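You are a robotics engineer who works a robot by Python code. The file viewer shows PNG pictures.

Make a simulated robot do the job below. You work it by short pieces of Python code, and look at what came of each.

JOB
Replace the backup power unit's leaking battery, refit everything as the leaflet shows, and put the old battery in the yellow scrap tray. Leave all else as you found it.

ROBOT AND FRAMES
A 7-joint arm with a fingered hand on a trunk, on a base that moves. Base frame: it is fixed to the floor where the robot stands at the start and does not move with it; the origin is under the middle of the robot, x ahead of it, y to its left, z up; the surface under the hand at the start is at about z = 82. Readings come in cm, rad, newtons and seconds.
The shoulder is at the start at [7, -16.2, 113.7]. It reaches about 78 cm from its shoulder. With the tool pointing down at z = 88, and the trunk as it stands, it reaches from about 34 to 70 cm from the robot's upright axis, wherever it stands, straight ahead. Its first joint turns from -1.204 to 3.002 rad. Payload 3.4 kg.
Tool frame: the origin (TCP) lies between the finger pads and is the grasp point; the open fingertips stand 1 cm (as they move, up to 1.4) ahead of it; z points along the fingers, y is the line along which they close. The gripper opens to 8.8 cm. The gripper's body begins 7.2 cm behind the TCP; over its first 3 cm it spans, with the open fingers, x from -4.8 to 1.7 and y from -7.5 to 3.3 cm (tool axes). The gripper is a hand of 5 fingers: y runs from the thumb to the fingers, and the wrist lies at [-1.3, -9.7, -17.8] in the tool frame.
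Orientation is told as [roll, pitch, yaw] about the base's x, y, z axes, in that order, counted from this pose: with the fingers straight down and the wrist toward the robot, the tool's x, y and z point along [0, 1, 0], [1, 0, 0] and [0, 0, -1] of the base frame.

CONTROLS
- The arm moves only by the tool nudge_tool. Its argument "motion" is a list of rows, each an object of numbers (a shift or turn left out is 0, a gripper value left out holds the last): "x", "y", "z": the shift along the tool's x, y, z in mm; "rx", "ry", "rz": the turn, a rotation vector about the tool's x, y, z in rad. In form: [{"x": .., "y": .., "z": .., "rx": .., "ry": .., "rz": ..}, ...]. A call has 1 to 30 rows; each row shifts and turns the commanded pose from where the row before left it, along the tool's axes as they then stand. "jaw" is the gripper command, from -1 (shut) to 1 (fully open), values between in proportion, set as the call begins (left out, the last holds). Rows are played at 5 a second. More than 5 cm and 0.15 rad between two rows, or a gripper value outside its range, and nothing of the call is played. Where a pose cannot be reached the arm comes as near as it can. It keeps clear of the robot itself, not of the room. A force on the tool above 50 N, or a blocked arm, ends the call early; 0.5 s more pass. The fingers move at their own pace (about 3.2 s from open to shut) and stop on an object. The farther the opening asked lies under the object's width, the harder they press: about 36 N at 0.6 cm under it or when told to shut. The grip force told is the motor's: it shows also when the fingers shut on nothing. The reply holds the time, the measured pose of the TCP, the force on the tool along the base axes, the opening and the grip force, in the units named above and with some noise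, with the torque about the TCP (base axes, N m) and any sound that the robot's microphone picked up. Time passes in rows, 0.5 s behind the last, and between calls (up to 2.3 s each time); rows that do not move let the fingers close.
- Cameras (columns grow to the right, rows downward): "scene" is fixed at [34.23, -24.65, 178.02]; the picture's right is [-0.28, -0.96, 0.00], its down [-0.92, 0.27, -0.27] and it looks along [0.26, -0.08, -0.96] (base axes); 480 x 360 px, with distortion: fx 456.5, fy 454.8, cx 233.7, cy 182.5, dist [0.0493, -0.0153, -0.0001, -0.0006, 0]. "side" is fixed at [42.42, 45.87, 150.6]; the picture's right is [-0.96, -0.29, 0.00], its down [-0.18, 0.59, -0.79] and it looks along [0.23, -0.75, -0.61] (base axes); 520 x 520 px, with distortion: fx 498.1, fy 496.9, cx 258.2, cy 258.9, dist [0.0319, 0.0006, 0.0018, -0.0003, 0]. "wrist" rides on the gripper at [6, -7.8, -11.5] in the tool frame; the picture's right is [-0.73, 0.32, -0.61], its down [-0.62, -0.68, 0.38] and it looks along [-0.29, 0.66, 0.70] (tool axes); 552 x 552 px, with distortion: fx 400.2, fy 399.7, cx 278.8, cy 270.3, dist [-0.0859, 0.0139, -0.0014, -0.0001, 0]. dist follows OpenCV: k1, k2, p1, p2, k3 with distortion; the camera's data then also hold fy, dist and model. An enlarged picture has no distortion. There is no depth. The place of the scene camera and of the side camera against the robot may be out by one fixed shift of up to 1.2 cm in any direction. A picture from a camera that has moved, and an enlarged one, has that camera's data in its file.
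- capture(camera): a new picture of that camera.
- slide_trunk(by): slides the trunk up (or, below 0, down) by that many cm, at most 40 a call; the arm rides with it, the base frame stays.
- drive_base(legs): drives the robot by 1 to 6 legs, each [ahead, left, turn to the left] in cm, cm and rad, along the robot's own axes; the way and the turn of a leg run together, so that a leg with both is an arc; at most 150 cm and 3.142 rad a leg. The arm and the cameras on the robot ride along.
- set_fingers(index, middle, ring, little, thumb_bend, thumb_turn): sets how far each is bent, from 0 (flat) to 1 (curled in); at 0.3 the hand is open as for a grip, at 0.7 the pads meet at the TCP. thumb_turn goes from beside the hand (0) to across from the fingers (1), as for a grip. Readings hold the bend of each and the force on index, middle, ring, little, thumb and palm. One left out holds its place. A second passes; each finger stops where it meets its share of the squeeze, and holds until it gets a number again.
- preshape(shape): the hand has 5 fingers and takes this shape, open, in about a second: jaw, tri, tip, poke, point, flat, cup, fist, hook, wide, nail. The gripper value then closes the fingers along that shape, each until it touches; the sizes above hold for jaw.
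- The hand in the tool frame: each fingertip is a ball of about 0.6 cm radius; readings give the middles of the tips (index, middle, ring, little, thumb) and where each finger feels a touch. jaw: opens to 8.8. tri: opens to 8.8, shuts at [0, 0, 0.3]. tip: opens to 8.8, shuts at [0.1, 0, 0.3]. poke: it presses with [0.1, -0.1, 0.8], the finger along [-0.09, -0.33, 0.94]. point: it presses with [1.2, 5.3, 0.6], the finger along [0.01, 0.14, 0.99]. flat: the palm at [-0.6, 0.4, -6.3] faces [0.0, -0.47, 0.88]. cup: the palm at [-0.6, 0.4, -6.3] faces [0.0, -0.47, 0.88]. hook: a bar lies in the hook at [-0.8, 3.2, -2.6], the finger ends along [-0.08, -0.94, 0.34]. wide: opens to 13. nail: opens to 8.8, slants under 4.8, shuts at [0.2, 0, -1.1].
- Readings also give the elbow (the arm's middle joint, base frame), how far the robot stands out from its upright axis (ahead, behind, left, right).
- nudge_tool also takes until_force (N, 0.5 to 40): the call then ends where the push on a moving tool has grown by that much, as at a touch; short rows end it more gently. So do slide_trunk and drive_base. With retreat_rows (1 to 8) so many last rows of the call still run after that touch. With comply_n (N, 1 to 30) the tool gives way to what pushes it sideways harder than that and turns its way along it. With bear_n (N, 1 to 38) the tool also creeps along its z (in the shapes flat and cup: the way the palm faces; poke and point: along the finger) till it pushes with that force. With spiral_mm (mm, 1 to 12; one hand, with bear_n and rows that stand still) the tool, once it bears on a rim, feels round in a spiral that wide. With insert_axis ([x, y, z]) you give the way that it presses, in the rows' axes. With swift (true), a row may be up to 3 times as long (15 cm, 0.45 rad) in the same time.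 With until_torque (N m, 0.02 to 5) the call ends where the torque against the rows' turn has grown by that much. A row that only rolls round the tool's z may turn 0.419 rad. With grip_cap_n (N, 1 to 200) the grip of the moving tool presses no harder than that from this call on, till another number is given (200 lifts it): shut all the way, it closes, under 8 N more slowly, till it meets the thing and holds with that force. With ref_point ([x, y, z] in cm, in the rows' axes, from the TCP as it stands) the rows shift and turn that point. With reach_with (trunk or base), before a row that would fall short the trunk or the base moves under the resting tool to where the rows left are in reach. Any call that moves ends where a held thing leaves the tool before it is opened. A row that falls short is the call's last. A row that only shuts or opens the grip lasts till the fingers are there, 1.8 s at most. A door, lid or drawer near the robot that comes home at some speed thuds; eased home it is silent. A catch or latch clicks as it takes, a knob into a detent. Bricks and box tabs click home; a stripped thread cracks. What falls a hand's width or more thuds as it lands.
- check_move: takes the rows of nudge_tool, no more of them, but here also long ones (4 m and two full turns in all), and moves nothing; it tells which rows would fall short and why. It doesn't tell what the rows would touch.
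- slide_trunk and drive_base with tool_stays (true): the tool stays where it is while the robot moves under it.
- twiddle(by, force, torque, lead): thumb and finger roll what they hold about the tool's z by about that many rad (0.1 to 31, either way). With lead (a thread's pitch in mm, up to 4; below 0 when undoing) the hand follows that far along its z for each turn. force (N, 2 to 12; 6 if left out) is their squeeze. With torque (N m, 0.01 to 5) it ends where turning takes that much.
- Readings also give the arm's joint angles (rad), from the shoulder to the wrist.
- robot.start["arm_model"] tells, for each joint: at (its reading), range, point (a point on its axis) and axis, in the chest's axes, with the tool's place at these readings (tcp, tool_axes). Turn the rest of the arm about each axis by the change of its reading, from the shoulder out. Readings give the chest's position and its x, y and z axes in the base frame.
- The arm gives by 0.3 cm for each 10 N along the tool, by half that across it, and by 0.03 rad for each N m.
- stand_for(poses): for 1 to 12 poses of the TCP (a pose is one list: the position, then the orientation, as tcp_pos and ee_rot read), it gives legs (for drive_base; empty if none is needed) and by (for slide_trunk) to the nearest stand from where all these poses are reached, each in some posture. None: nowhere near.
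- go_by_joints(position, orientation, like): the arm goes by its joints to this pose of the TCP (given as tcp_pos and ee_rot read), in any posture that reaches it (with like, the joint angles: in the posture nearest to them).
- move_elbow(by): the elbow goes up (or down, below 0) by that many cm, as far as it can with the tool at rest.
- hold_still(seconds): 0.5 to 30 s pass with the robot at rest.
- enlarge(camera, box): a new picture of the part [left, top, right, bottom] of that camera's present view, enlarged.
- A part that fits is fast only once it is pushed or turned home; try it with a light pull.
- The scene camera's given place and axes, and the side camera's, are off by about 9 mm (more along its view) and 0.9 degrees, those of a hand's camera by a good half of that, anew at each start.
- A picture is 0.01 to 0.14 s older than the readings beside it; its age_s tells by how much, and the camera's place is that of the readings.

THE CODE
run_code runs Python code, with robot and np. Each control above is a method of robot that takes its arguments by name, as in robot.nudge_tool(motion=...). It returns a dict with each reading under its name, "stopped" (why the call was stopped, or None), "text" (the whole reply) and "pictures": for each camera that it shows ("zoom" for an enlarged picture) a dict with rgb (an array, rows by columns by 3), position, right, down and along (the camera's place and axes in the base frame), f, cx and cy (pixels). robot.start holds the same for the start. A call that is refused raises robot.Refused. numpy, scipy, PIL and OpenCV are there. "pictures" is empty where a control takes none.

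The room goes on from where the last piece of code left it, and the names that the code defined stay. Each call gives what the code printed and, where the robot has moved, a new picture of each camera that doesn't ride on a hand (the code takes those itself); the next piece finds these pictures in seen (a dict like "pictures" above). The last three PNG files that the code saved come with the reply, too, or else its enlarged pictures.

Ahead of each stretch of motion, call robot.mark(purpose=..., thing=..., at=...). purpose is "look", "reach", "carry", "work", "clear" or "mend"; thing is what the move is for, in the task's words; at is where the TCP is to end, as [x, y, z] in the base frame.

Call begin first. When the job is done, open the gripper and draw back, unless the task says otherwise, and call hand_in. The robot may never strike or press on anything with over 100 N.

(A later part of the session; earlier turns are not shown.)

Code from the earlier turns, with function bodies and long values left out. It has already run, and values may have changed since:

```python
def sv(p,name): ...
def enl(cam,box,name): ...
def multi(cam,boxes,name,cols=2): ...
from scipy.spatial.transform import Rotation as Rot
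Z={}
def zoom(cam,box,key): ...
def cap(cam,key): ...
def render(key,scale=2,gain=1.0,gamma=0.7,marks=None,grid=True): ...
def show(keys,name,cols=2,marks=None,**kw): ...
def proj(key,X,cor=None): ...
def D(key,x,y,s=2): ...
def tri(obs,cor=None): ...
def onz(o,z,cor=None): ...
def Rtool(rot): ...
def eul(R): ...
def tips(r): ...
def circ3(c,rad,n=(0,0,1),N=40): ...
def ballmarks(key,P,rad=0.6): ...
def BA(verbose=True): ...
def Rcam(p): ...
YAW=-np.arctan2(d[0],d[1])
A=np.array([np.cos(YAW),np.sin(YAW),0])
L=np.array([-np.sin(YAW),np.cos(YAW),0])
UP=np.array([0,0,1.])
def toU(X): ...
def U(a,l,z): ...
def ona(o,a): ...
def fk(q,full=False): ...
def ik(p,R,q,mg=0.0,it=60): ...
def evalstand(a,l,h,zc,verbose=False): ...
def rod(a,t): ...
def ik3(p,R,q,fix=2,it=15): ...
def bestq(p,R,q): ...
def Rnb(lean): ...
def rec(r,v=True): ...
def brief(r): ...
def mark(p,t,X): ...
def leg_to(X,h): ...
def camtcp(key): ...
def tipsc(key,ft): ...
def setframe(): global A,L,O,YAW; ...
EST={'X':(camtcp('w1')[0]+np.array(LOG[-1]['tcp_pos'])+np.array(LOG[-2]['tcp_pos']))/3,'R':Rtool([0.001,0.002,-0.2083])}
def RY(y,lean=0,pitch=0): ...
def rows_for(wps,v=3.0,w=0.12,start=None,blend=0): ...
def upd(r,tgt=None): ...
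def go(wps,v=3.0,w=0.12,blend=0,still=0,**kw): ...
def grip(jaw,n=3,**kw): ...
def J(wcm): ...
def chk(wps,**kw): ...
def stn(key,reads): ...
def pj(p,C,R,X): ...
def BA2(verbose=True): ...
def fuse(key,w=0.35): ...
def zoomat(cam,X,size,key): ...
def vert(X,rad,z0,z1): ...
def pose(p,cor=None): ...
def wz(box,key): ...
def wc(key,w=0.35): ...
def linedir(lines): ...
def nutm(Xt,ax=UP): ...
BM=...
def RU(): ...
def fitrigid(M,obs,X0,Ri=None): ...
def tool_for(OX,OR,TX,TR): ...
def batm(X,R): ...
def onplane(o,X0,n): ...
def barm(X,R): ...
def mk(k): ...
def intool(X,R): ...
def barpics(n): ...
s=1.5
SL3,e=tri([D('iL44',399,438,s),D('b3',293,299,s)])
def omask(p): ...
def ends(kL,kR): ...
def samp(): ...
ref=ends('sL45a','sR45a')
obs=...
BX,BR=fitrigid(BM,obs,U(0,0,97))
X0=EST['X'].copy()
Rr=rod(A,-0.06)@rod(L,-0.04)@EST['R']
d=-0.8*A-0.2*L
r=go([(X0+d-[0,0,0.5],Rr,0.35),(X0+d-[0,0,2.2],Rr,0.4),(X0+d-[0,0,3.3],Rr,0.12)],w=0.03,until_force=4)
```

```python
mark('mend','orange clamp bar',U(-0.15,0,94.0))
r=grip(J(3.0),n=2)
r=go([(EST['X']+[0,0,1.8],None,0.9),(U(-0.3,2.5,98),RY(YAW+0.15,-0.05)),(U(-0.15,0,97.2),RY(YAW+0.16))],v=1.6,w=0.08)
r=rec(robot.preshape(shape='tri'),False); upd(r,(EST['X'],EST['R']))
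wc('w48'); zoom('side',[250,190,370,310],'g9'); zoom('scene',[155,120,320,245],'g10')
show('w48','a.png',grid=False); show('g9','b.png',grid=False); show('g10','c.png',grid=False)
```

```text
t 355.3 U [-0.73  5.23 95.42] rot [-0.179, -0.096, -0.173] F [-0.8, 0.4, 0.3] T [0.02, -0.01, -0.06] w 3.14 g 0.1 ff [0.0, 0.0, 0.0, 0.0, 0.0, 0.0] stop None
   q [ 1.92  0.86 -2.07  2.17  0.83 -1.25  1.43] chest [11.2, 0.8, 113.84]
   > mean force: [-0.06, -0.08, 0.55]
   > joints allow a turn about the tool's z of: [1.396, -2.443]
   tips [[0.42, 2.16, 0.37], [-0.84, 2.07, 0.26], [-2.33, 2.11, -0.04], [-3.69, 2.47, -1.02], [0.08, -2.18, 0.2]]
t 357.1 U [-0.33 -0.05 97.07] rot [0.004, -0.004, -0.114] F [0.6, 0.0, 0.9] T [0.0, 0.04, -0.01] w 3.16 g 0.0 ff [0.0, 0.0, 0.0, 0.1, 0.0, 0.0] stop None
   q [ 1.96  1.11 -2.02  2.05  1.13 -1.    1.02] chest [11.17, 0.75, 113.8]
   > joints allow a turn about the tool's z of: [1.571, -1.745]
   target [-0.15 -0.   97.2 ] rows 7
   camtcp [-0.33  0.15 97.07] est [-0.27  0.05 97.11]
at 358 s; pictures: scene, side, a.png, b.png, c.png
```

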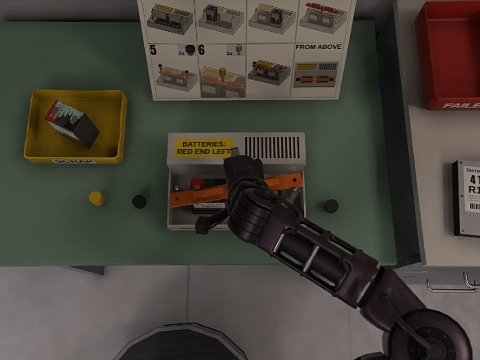

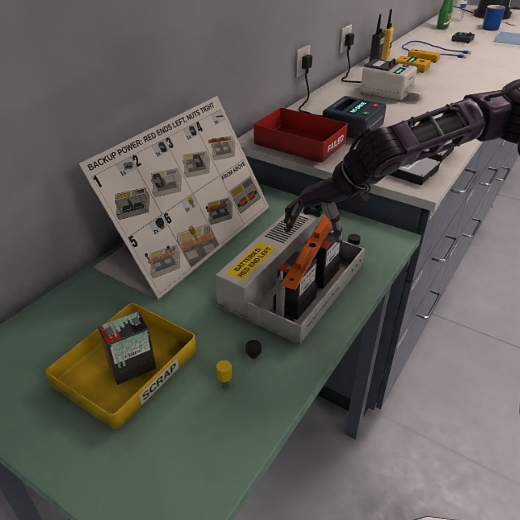

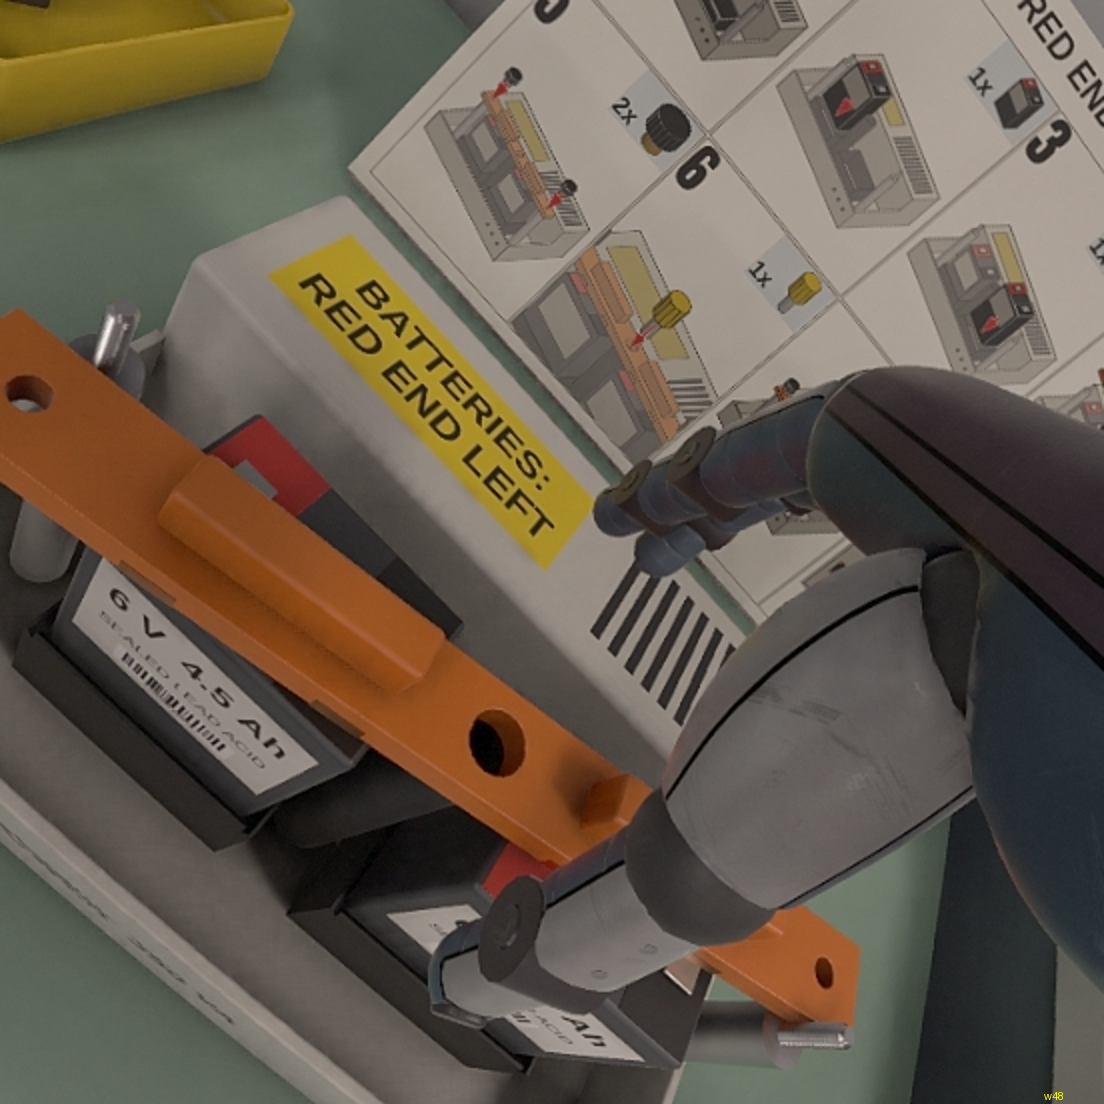

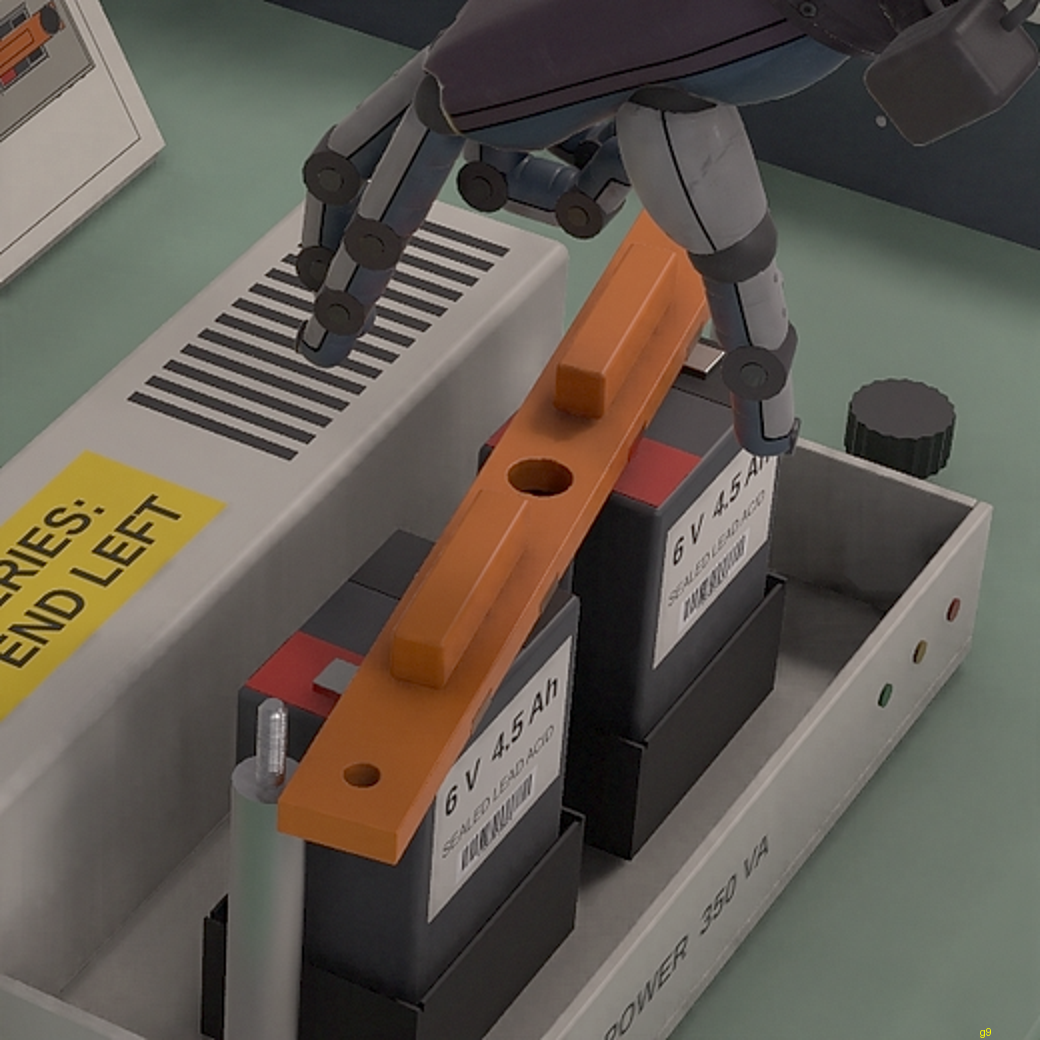

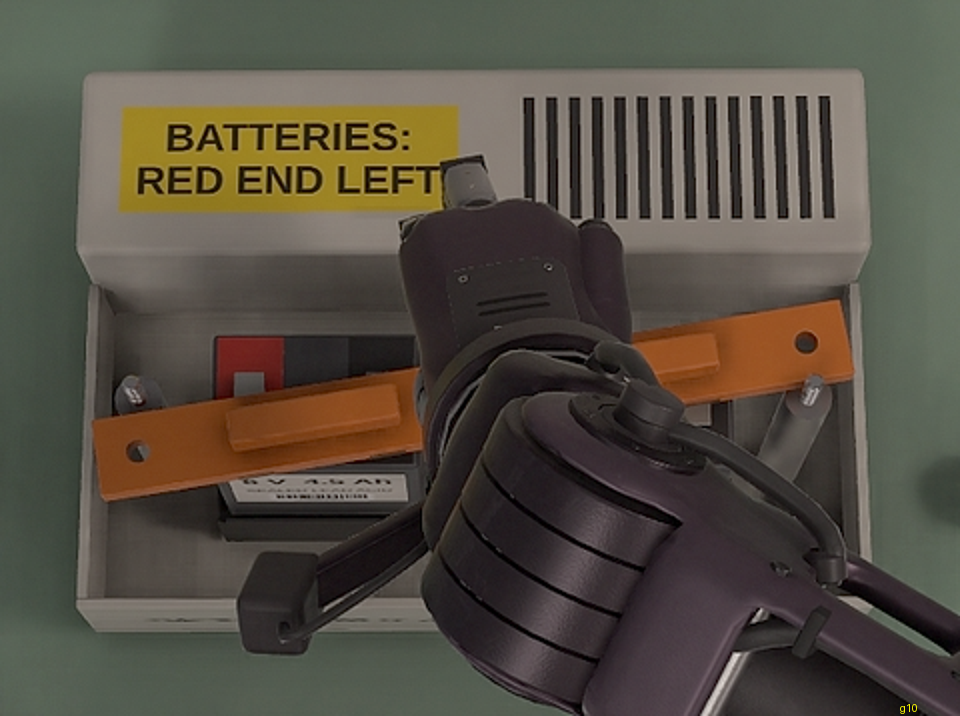

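```python
obs=[('hL',D('w48',30,393)),('hC',D('w48',497,742)),('hR',D('w48',824,973)),('hL',D('g9',361,775)),('hC',D('g9',540,478)),('FLt',D('g9',398,830)),('BLt',D('g9',279,800)),('hL',D('g10',137,451)),('hR',D('g10',806,342)),('BRt',D('g10',838,300)),('BLt',D('g10',93,421))]
BX,BR=fitrigid(BM,obs,U(0,0,94)); by=Rot.from_matrix(BR).as_euler('xyz')[2]
XB=BX.copy(); XB[2]=94.02; XB+=0.06*A
r=go([(XB,RY(by))],v=0.55,jaw=J(3.8),until_force=5)
r=grip(-1,n=6,grip_cap_n=18)
mark('carry','orange clamp bar',U(0,0,94.0))
if min(r['finger forces'][0],r['finger forces'][1],r['finger forces'][4])>3 and np.linalg.norm(r['force'])<5:
    X0=EST['X'].copy()
    r=go([(X0+[0,0,2.7],RY(by+0.03),0.6),(X0+[0,0,3.2],RY(by-0.03)),(U(0.06,0,97.1),RY(YAW-0.01))],w=0.04,until_force=6,still=2); print(r['fingertips'])
barpics('49')
```

```text
fit [-0.19 -0.03 94.09] rot [-0.     0.023  0.165] res [0.09 0.07 0.08 0.02 0.01 0.04 0.02 0.07 0.05 0.08 0.04]
t 361.8 U [-0.32  0.01 93.99] rot [0.004, -0.002, -0.116] F [0.1, 0.1, -0.2] T [0.02, 0.04, 0.04] w 3.68 g 0.1 ff [0.1, 0.0, 0.0, 0.1, 0.0, 0.0] stop None
   q [ 1.9   1.1  -2.06  2.05  1.03 -0.94  1.08] chest [11.11, 0.8, 113.92]
   > joints allow a turn about the tool's z of: [1.745, -1.92]
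   target [-0.13 -0.03 94.02] rows 6
t 364.0 U [-0.32  0.   93.95] rot [0.004, -0.002, -0.116] F [-0.3, 0.0, 1.2] T [0.03, 0.03, -0.01] w 2.0 g 17.8 ff [9.1, 8.0, 0.0, 0.1, 17.1, 0.0] stop None
   q [ 1.9   1.1  -2.06  2.05  1.03 -0.94  1.08] chest [11.12, 0.79, 113.92]
   > mean force: [0.13, -0.01, 0.05]
   > touch: [[0.75, 1.21, 0.26], [-0.68, 1.29, 0.31], -, -, [0.0, -1.36, 0.2]]
   > joints allow a turn about the tool's z of: [1.745, -1.92]
   tips [[0.64, 1.62, 0.31], [-0.74, 1.68, 0.36], [-2.07, -0.51, -5.33], [-3.0, -0.65, -5.79], [-0.01, -1.74, 0.21]]
t 366.9 U [ 0.32 -0.18 97.07] rot [-0.002, 0.004, -0.288] F [0.4, 0.3, -1.4] T [0.02, -0.05, -0.02] w 1.95 g 18.4 ff [9.5, 7.5, 0.1, 0.0, 17.0, 0.0] stop None
   q [ 1.99  1.05 -2.05  2.05  1.09 -1.1   1.23] chest [11.32, 0.75, 113.68]
   > mean force: [-0.32, -0.07, -1.13]
   > touch: [[0.73, 1.18, 0.31], [-0.69, 1.3, 0.29], -, -, [-0.03, -1.29, 0.18]]
   > joints allow a turn about the tool's z of: [1.396, -1.92]
   target [ 0.06 -0.   97.1 ] rows 13
[[0.64, 1.62, 0.31], [-0.74, 1.68, 0.36], [-2.08, -0.39, -5.49], [-3.06, -0.47, -5.89], [-0.01, -1.74, 0.21]]
   camtcp [ 0.19 -0.14 97.23] est [ 0.16 -0.08 97.14]
at 367 s; pictures: scene, side, a.png, b.png
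```

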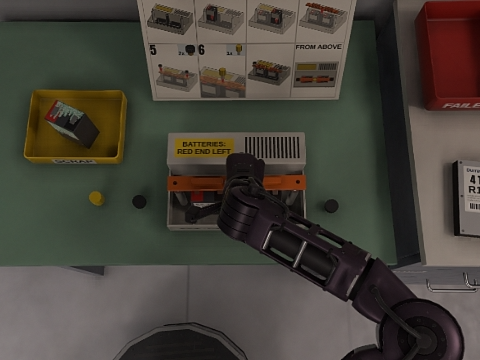

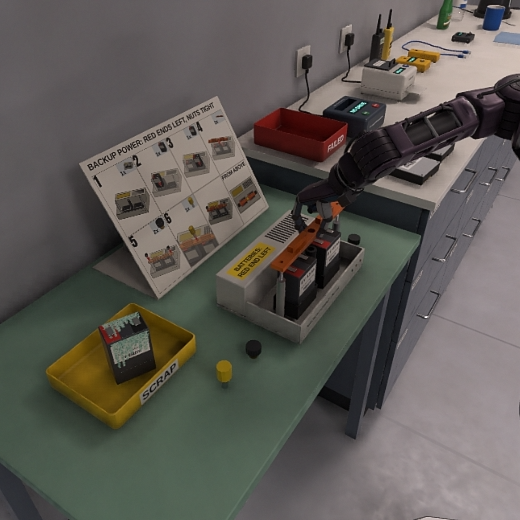

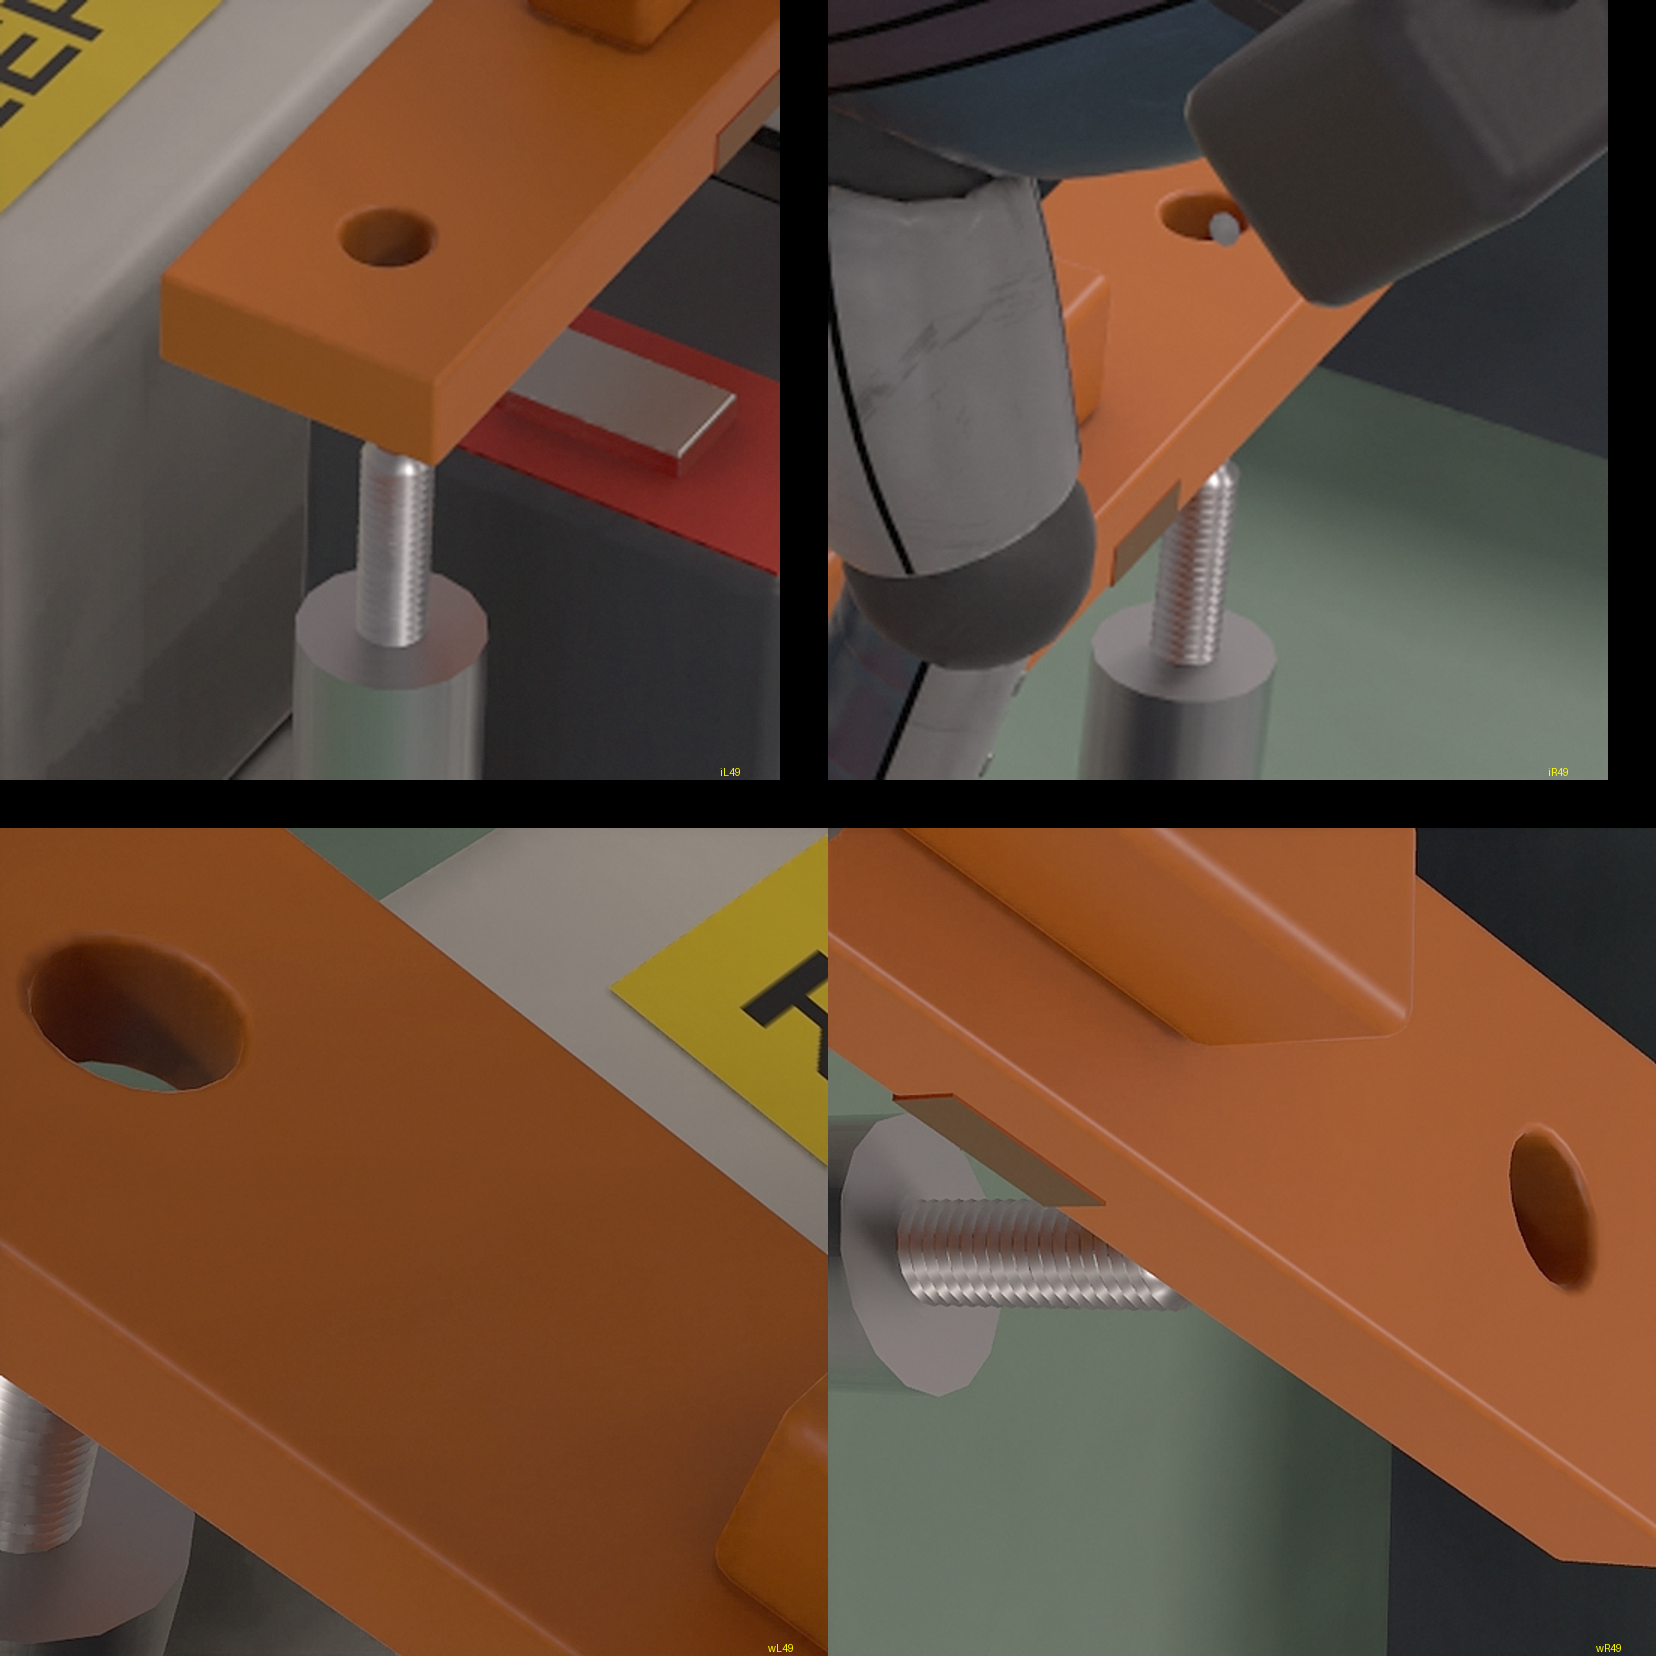

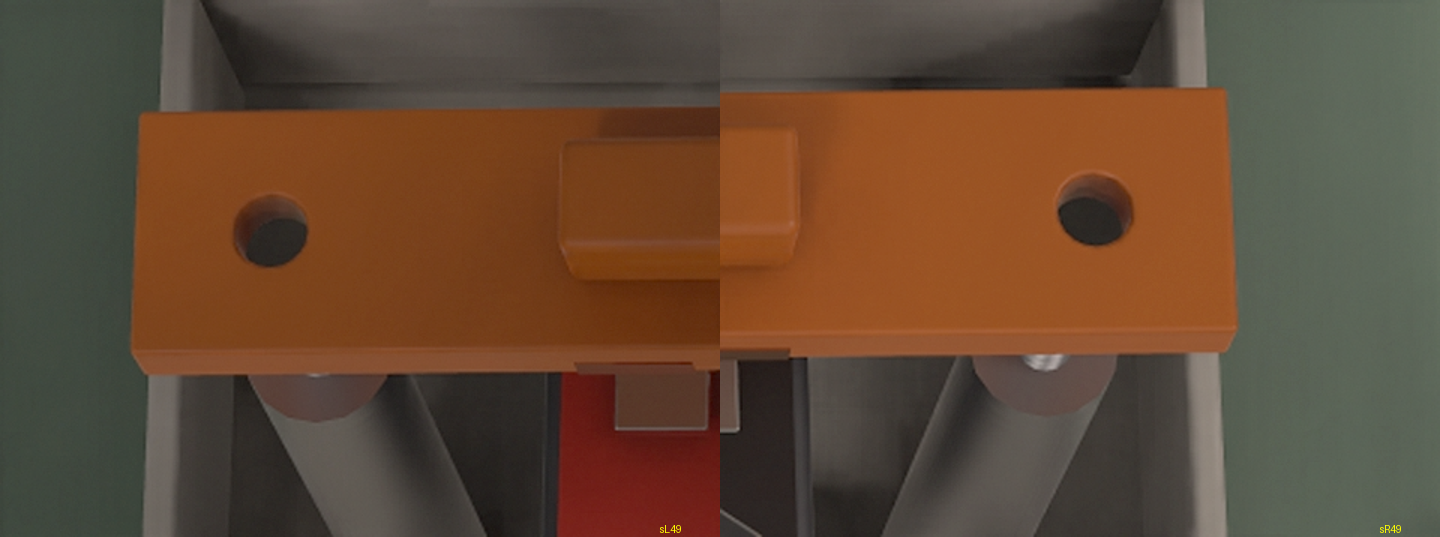

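```python
obs=[('hL',D('iL49',388,236,s)),('FLt',D('iL49',434,384,s)),('BLt',D('iL49',162,277,s)),('FLb',D('iL49',431,464,s)),('BLb',D('iL49',160,355,s)),('hR',D('iR49',1205-828,215,s)),
('hL',D('sL49',271,230,s)),('BLt',D('sL49',140,114,s)),('FLt',D('sL49',131,352,s)),('hR',D('sR49',1095-720,209,s)),('BRt',D('sR49',1226-720,89,s)),('FRt',D('sR49',1238-720,328,s))]
BX,BR=fitrigid(BM,obs,U(0,0,97)); intool(BX,BR)
for n in ('hL','hR'): print(n,toU(BX+BR@BM[n]),toU(BX+BR@(np.array(BM[n])-[0,0,.84])))
SR4,e=tri([D('nR3',1209-828,464,s),D('sR46',1067-720,294,s)]); print(toU(SR4),toU(SL3))
SC=(SR4+SL3)/2; dS=SL3-SR4; SY=float(-np.arctan2(dS[0],dS[1])); print(toU(SC),SY-YAW)
Xa,Ra=tool_for(BX,BR,np.r_[SC[:2],96.35],rod(UP,SY)); print(toU(Xa),eul(Ra))
r=go([(Xa,Ra)],v=0.25,w=0.01,still=1); print(r['fingertips'])
barpics('50')
```

```text
fit [ 0.24 -0.01 97.33] rot [-0.013 -0.001  0.005] res [0.02 0.02 0.02 0.01 0.01 0.01 0.02 0.02 0.01 0.01 0.01 0.01]
in tool [ 0.07   0.086 -0.184] [-0.012 -0.003  0.014]
hL [ 0.188 11.165 97.182] [ 0.189 11.154 96.342]
hR [  0.299 -11.193  97.468] [  0.3   -11.203  96.628]
[  0.021 -11.18   95.143] [-0.009 11.194 95.207]
[ 0.006  0.007 95.175] 0.0013552941952029163
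[-0.082 -0.06  96.165] [ 0.012  0.003 -0.292]
t 368.2 U [-0.16 -0.01 96.4 ] rot [0.01, 0.006, -0.297] F [-0.4, 0.4, -2.0] T [0.0, 0.0, 0.02] w 1.95 g 17.5 ff [9.4, 7.6, 0.1, 0.1, 17.0, 0.0] stop None
   q [ 1.97  1.06 -2.05  2.06  1.06 -1.09  1.26] chest [11.32, 0.75, 113.68]
   > touch: [[0.67, 1.23, 0.25], [-0.69, 1.21, 0.34], -, -, [0.01, -1.21, 0.22]]
   > joints allow a turn about the tool's z of: [1.396, -1.92]
   target [-0.08 -0.06 96.17] rows 6
[[0.64, 1.62, 0.31], [-0.74, 1.68, 0.36], [-2.08, -0.39, -5.49], [-3.06, -0.47, -5.89], [-0.01, -1.74, 0.21]]
   camtcp [-0.14 -0.05 96.36] est [-0.12 -0.04 96.28]
at 368 s; pictures: scene, side, a.png, b.png
```

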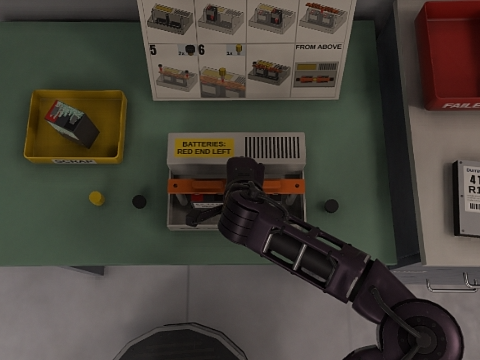

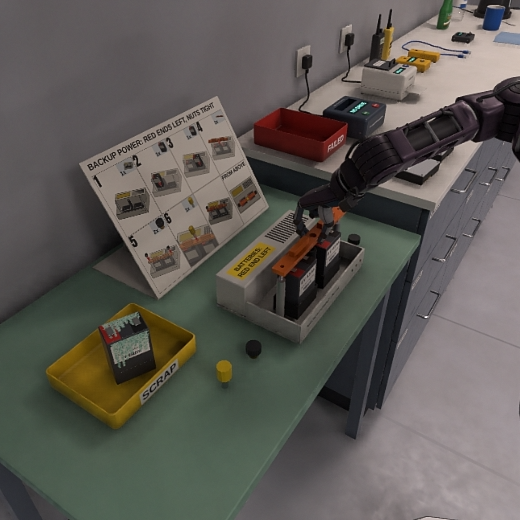

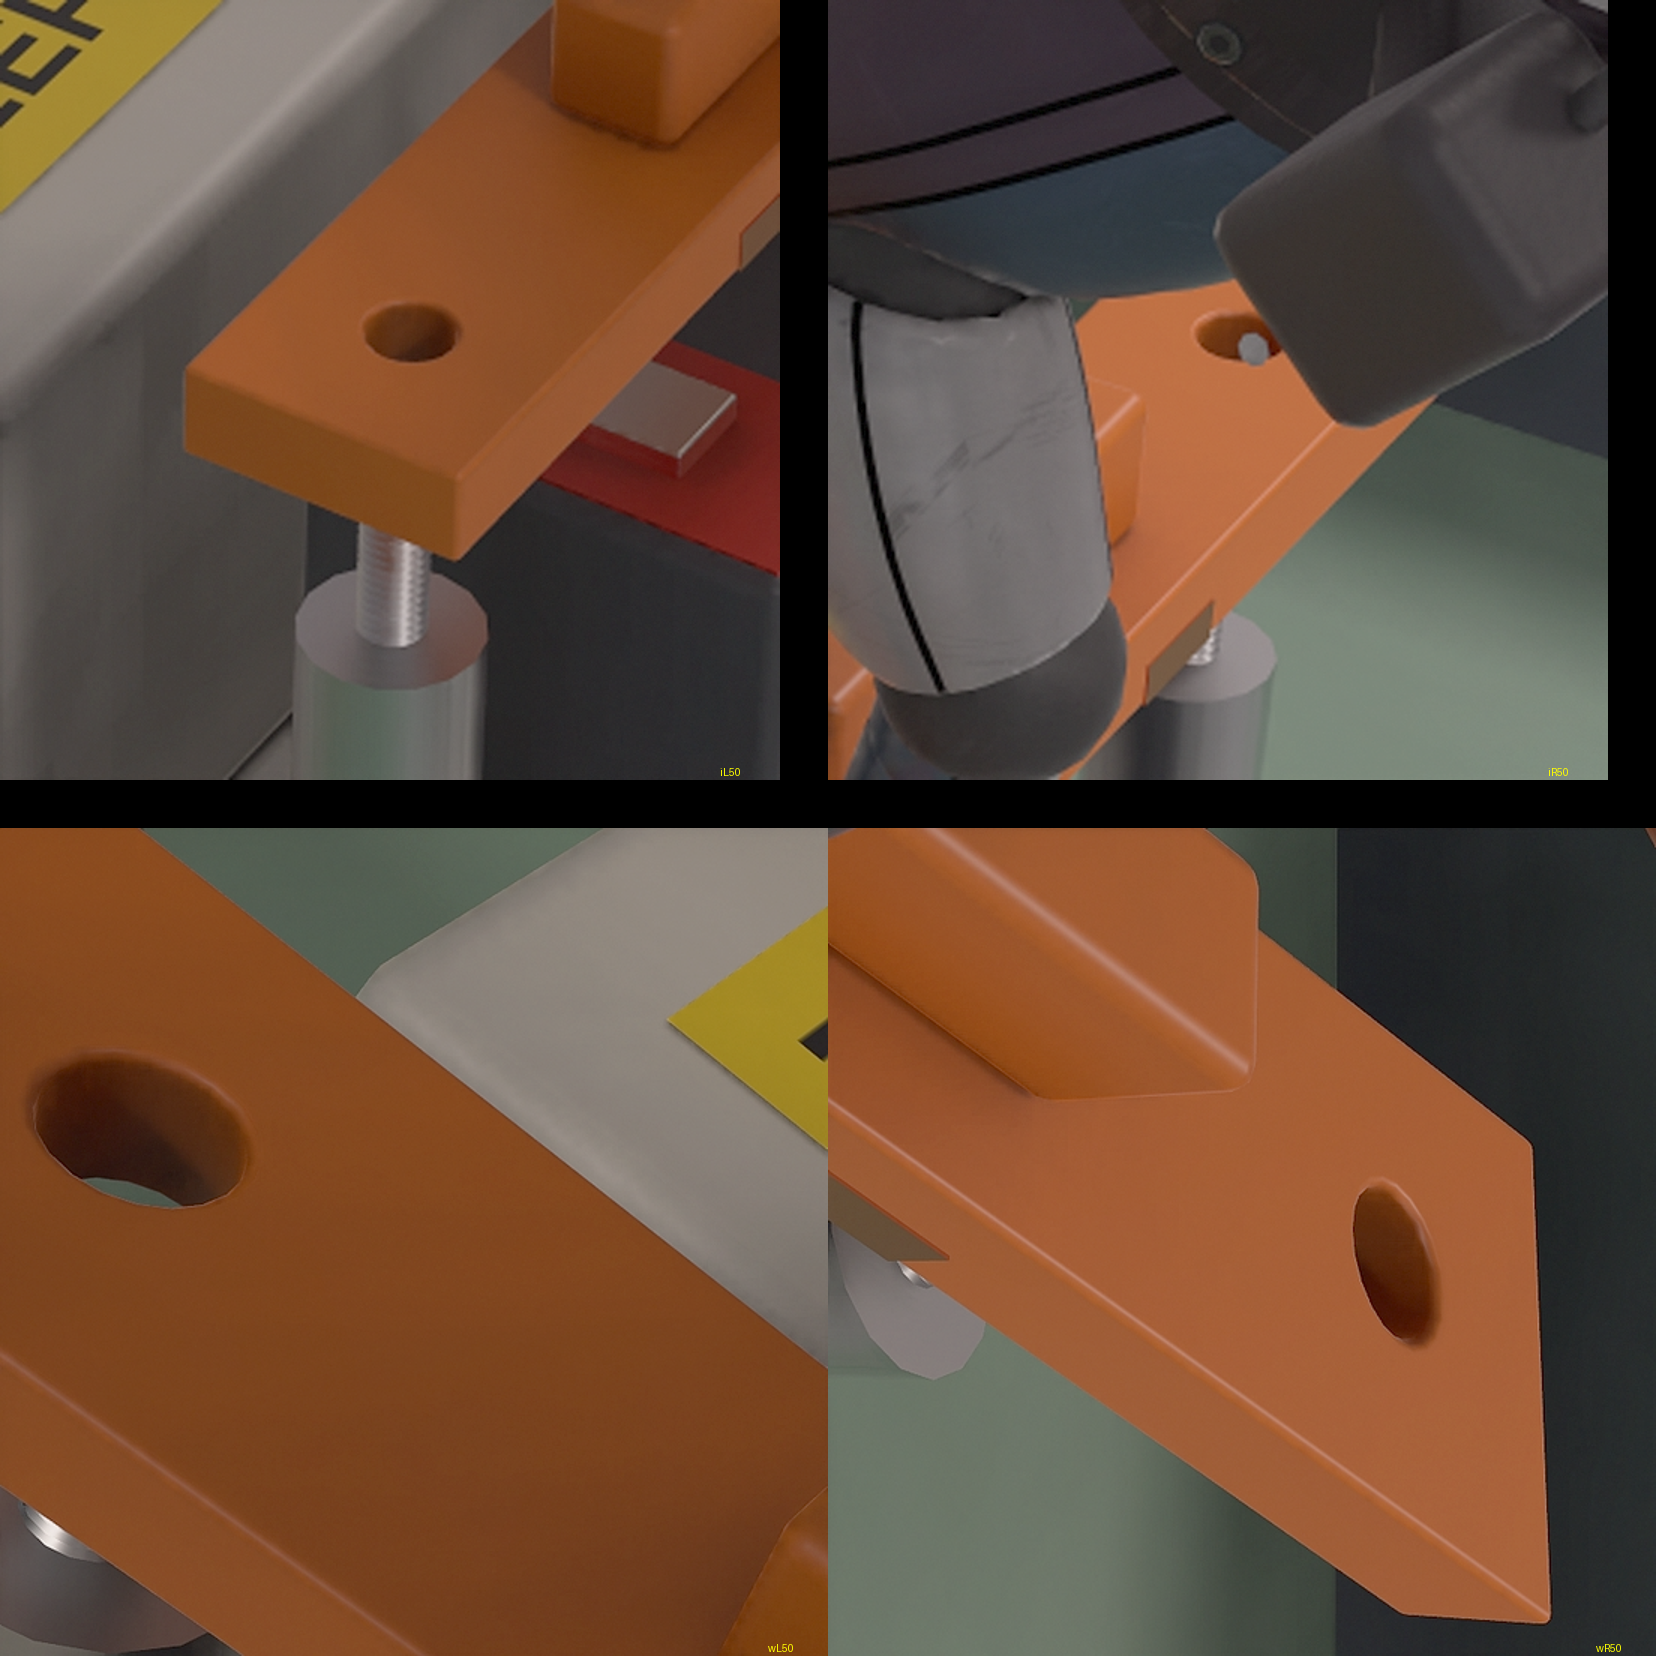

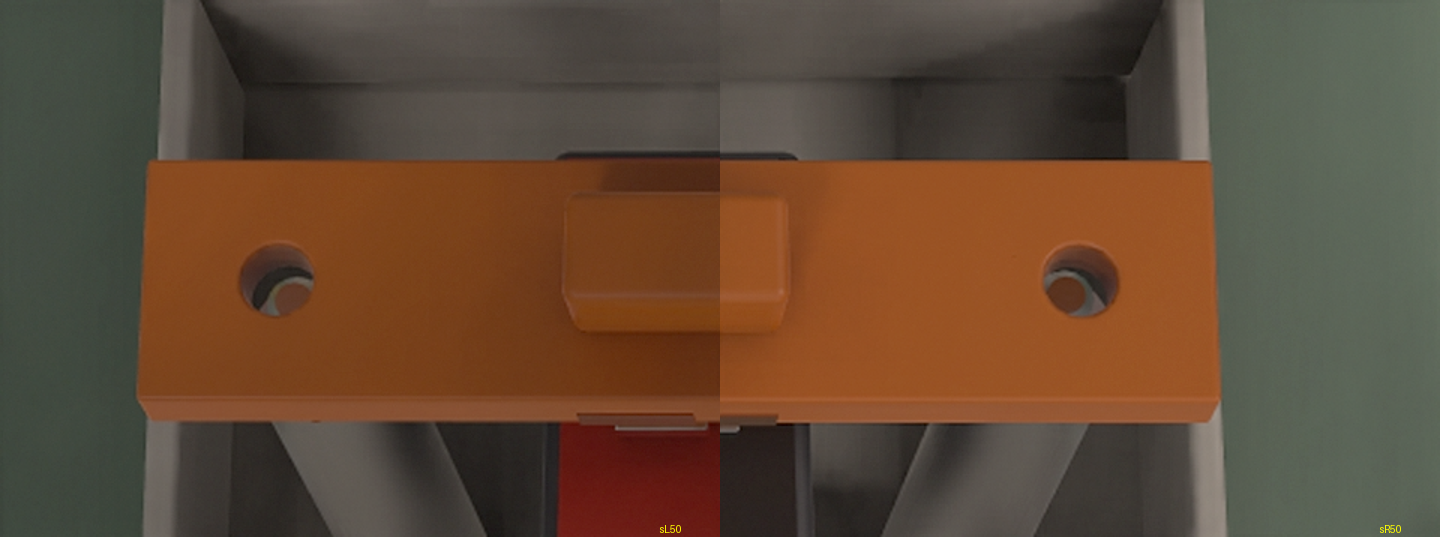

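```python
obs=[('hL',D('iL50',412,331,s)),('FLt',D('iL50',458,479,s)),('BLt',D('iL50',186,372,s)),('FLb',D('iL50',456,560,s)),('BLb',D('iL50',184,449,s)),('hR',D('iR50',1240-828,335,s)),
('hL',D('sL50',277,279,s)),('BLt',D('sL50',148,161,s)),('FLt',D('sL50',137,398,s)),('hR',D('sR50',1081-720,280,s)),('BRt',D('sR50',1211-720,162,s)),('FRt',D('sR50',1221-720,399,s))]
BX,BR=fitrigid(BM,obs,U(0,0,97))
for n in ('hL','hR'): print(n,toU(BX+BR@(np.array(BM[n])-[0,0,.84])))
Xa,Ra=tool_for(BX,BR,np.r_[SC[:2],BX[2]-0.15],rod(UP,SY)); print(toU(Xa),eul(Ra))
r=go([(Xa,Ra,0.08),(Xa-[0,0,1.2],Ra,0.2)],w=0.01,until_force=5); print(r['fingertips'])
barpics('51')
```

```text
fit [-0.13  0.03 96.4 ] rot [-0.005  0.005 -0.003] res [0.02 0.03 0.03 0.01 0.   0.01 0.01 0.03 0.01 0.   0.01 0.01]
hL [-0.103 11.203 95.51 ]
hR [ -0.173 -11.157  95.613]
[ 0.024 -0.065 96.127] [ 0.015  0.001 -0.291]
t 370.3 U [ 0.14 -0.07 94.77] rot [0.018, 0.0, -0.294] F [-1.3, 0.7, 0.1] T [-0.04, 0.0, 0.02] w 1.94 g 17.9 ff [9.1, 7.7, 0.0, 0.0, 17.3, 0.0] stop None
   q [ 1.92  1.06 -2.06  2.06  1.01 -1.06  1.28] chest [11.28, 0.78, 113.68]
   > touch: [[0.73, 1.19, 0.34], [-0.74, 1.33, 0.29], -, -, [0.07, -1.27, 0.14]]
   > joints allow a turn about the tool's z of: [1.571, -1.92]
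   target [ 0.02 -0.06 94.93] rows 9
[[0.64, 1.62, 0.31], [-0.74, 1.68, 0.36], [-2.08, -0.39, -5.49], [-3.06, -0.47, -5.89], [-0.01, -1.74, 0.21]]
   camtcp [ 0.17 -0.06 94.88] est [ 0.1  -0.06 94.88]
at 370 s; pictures: scene, side, a.png, b.png
```

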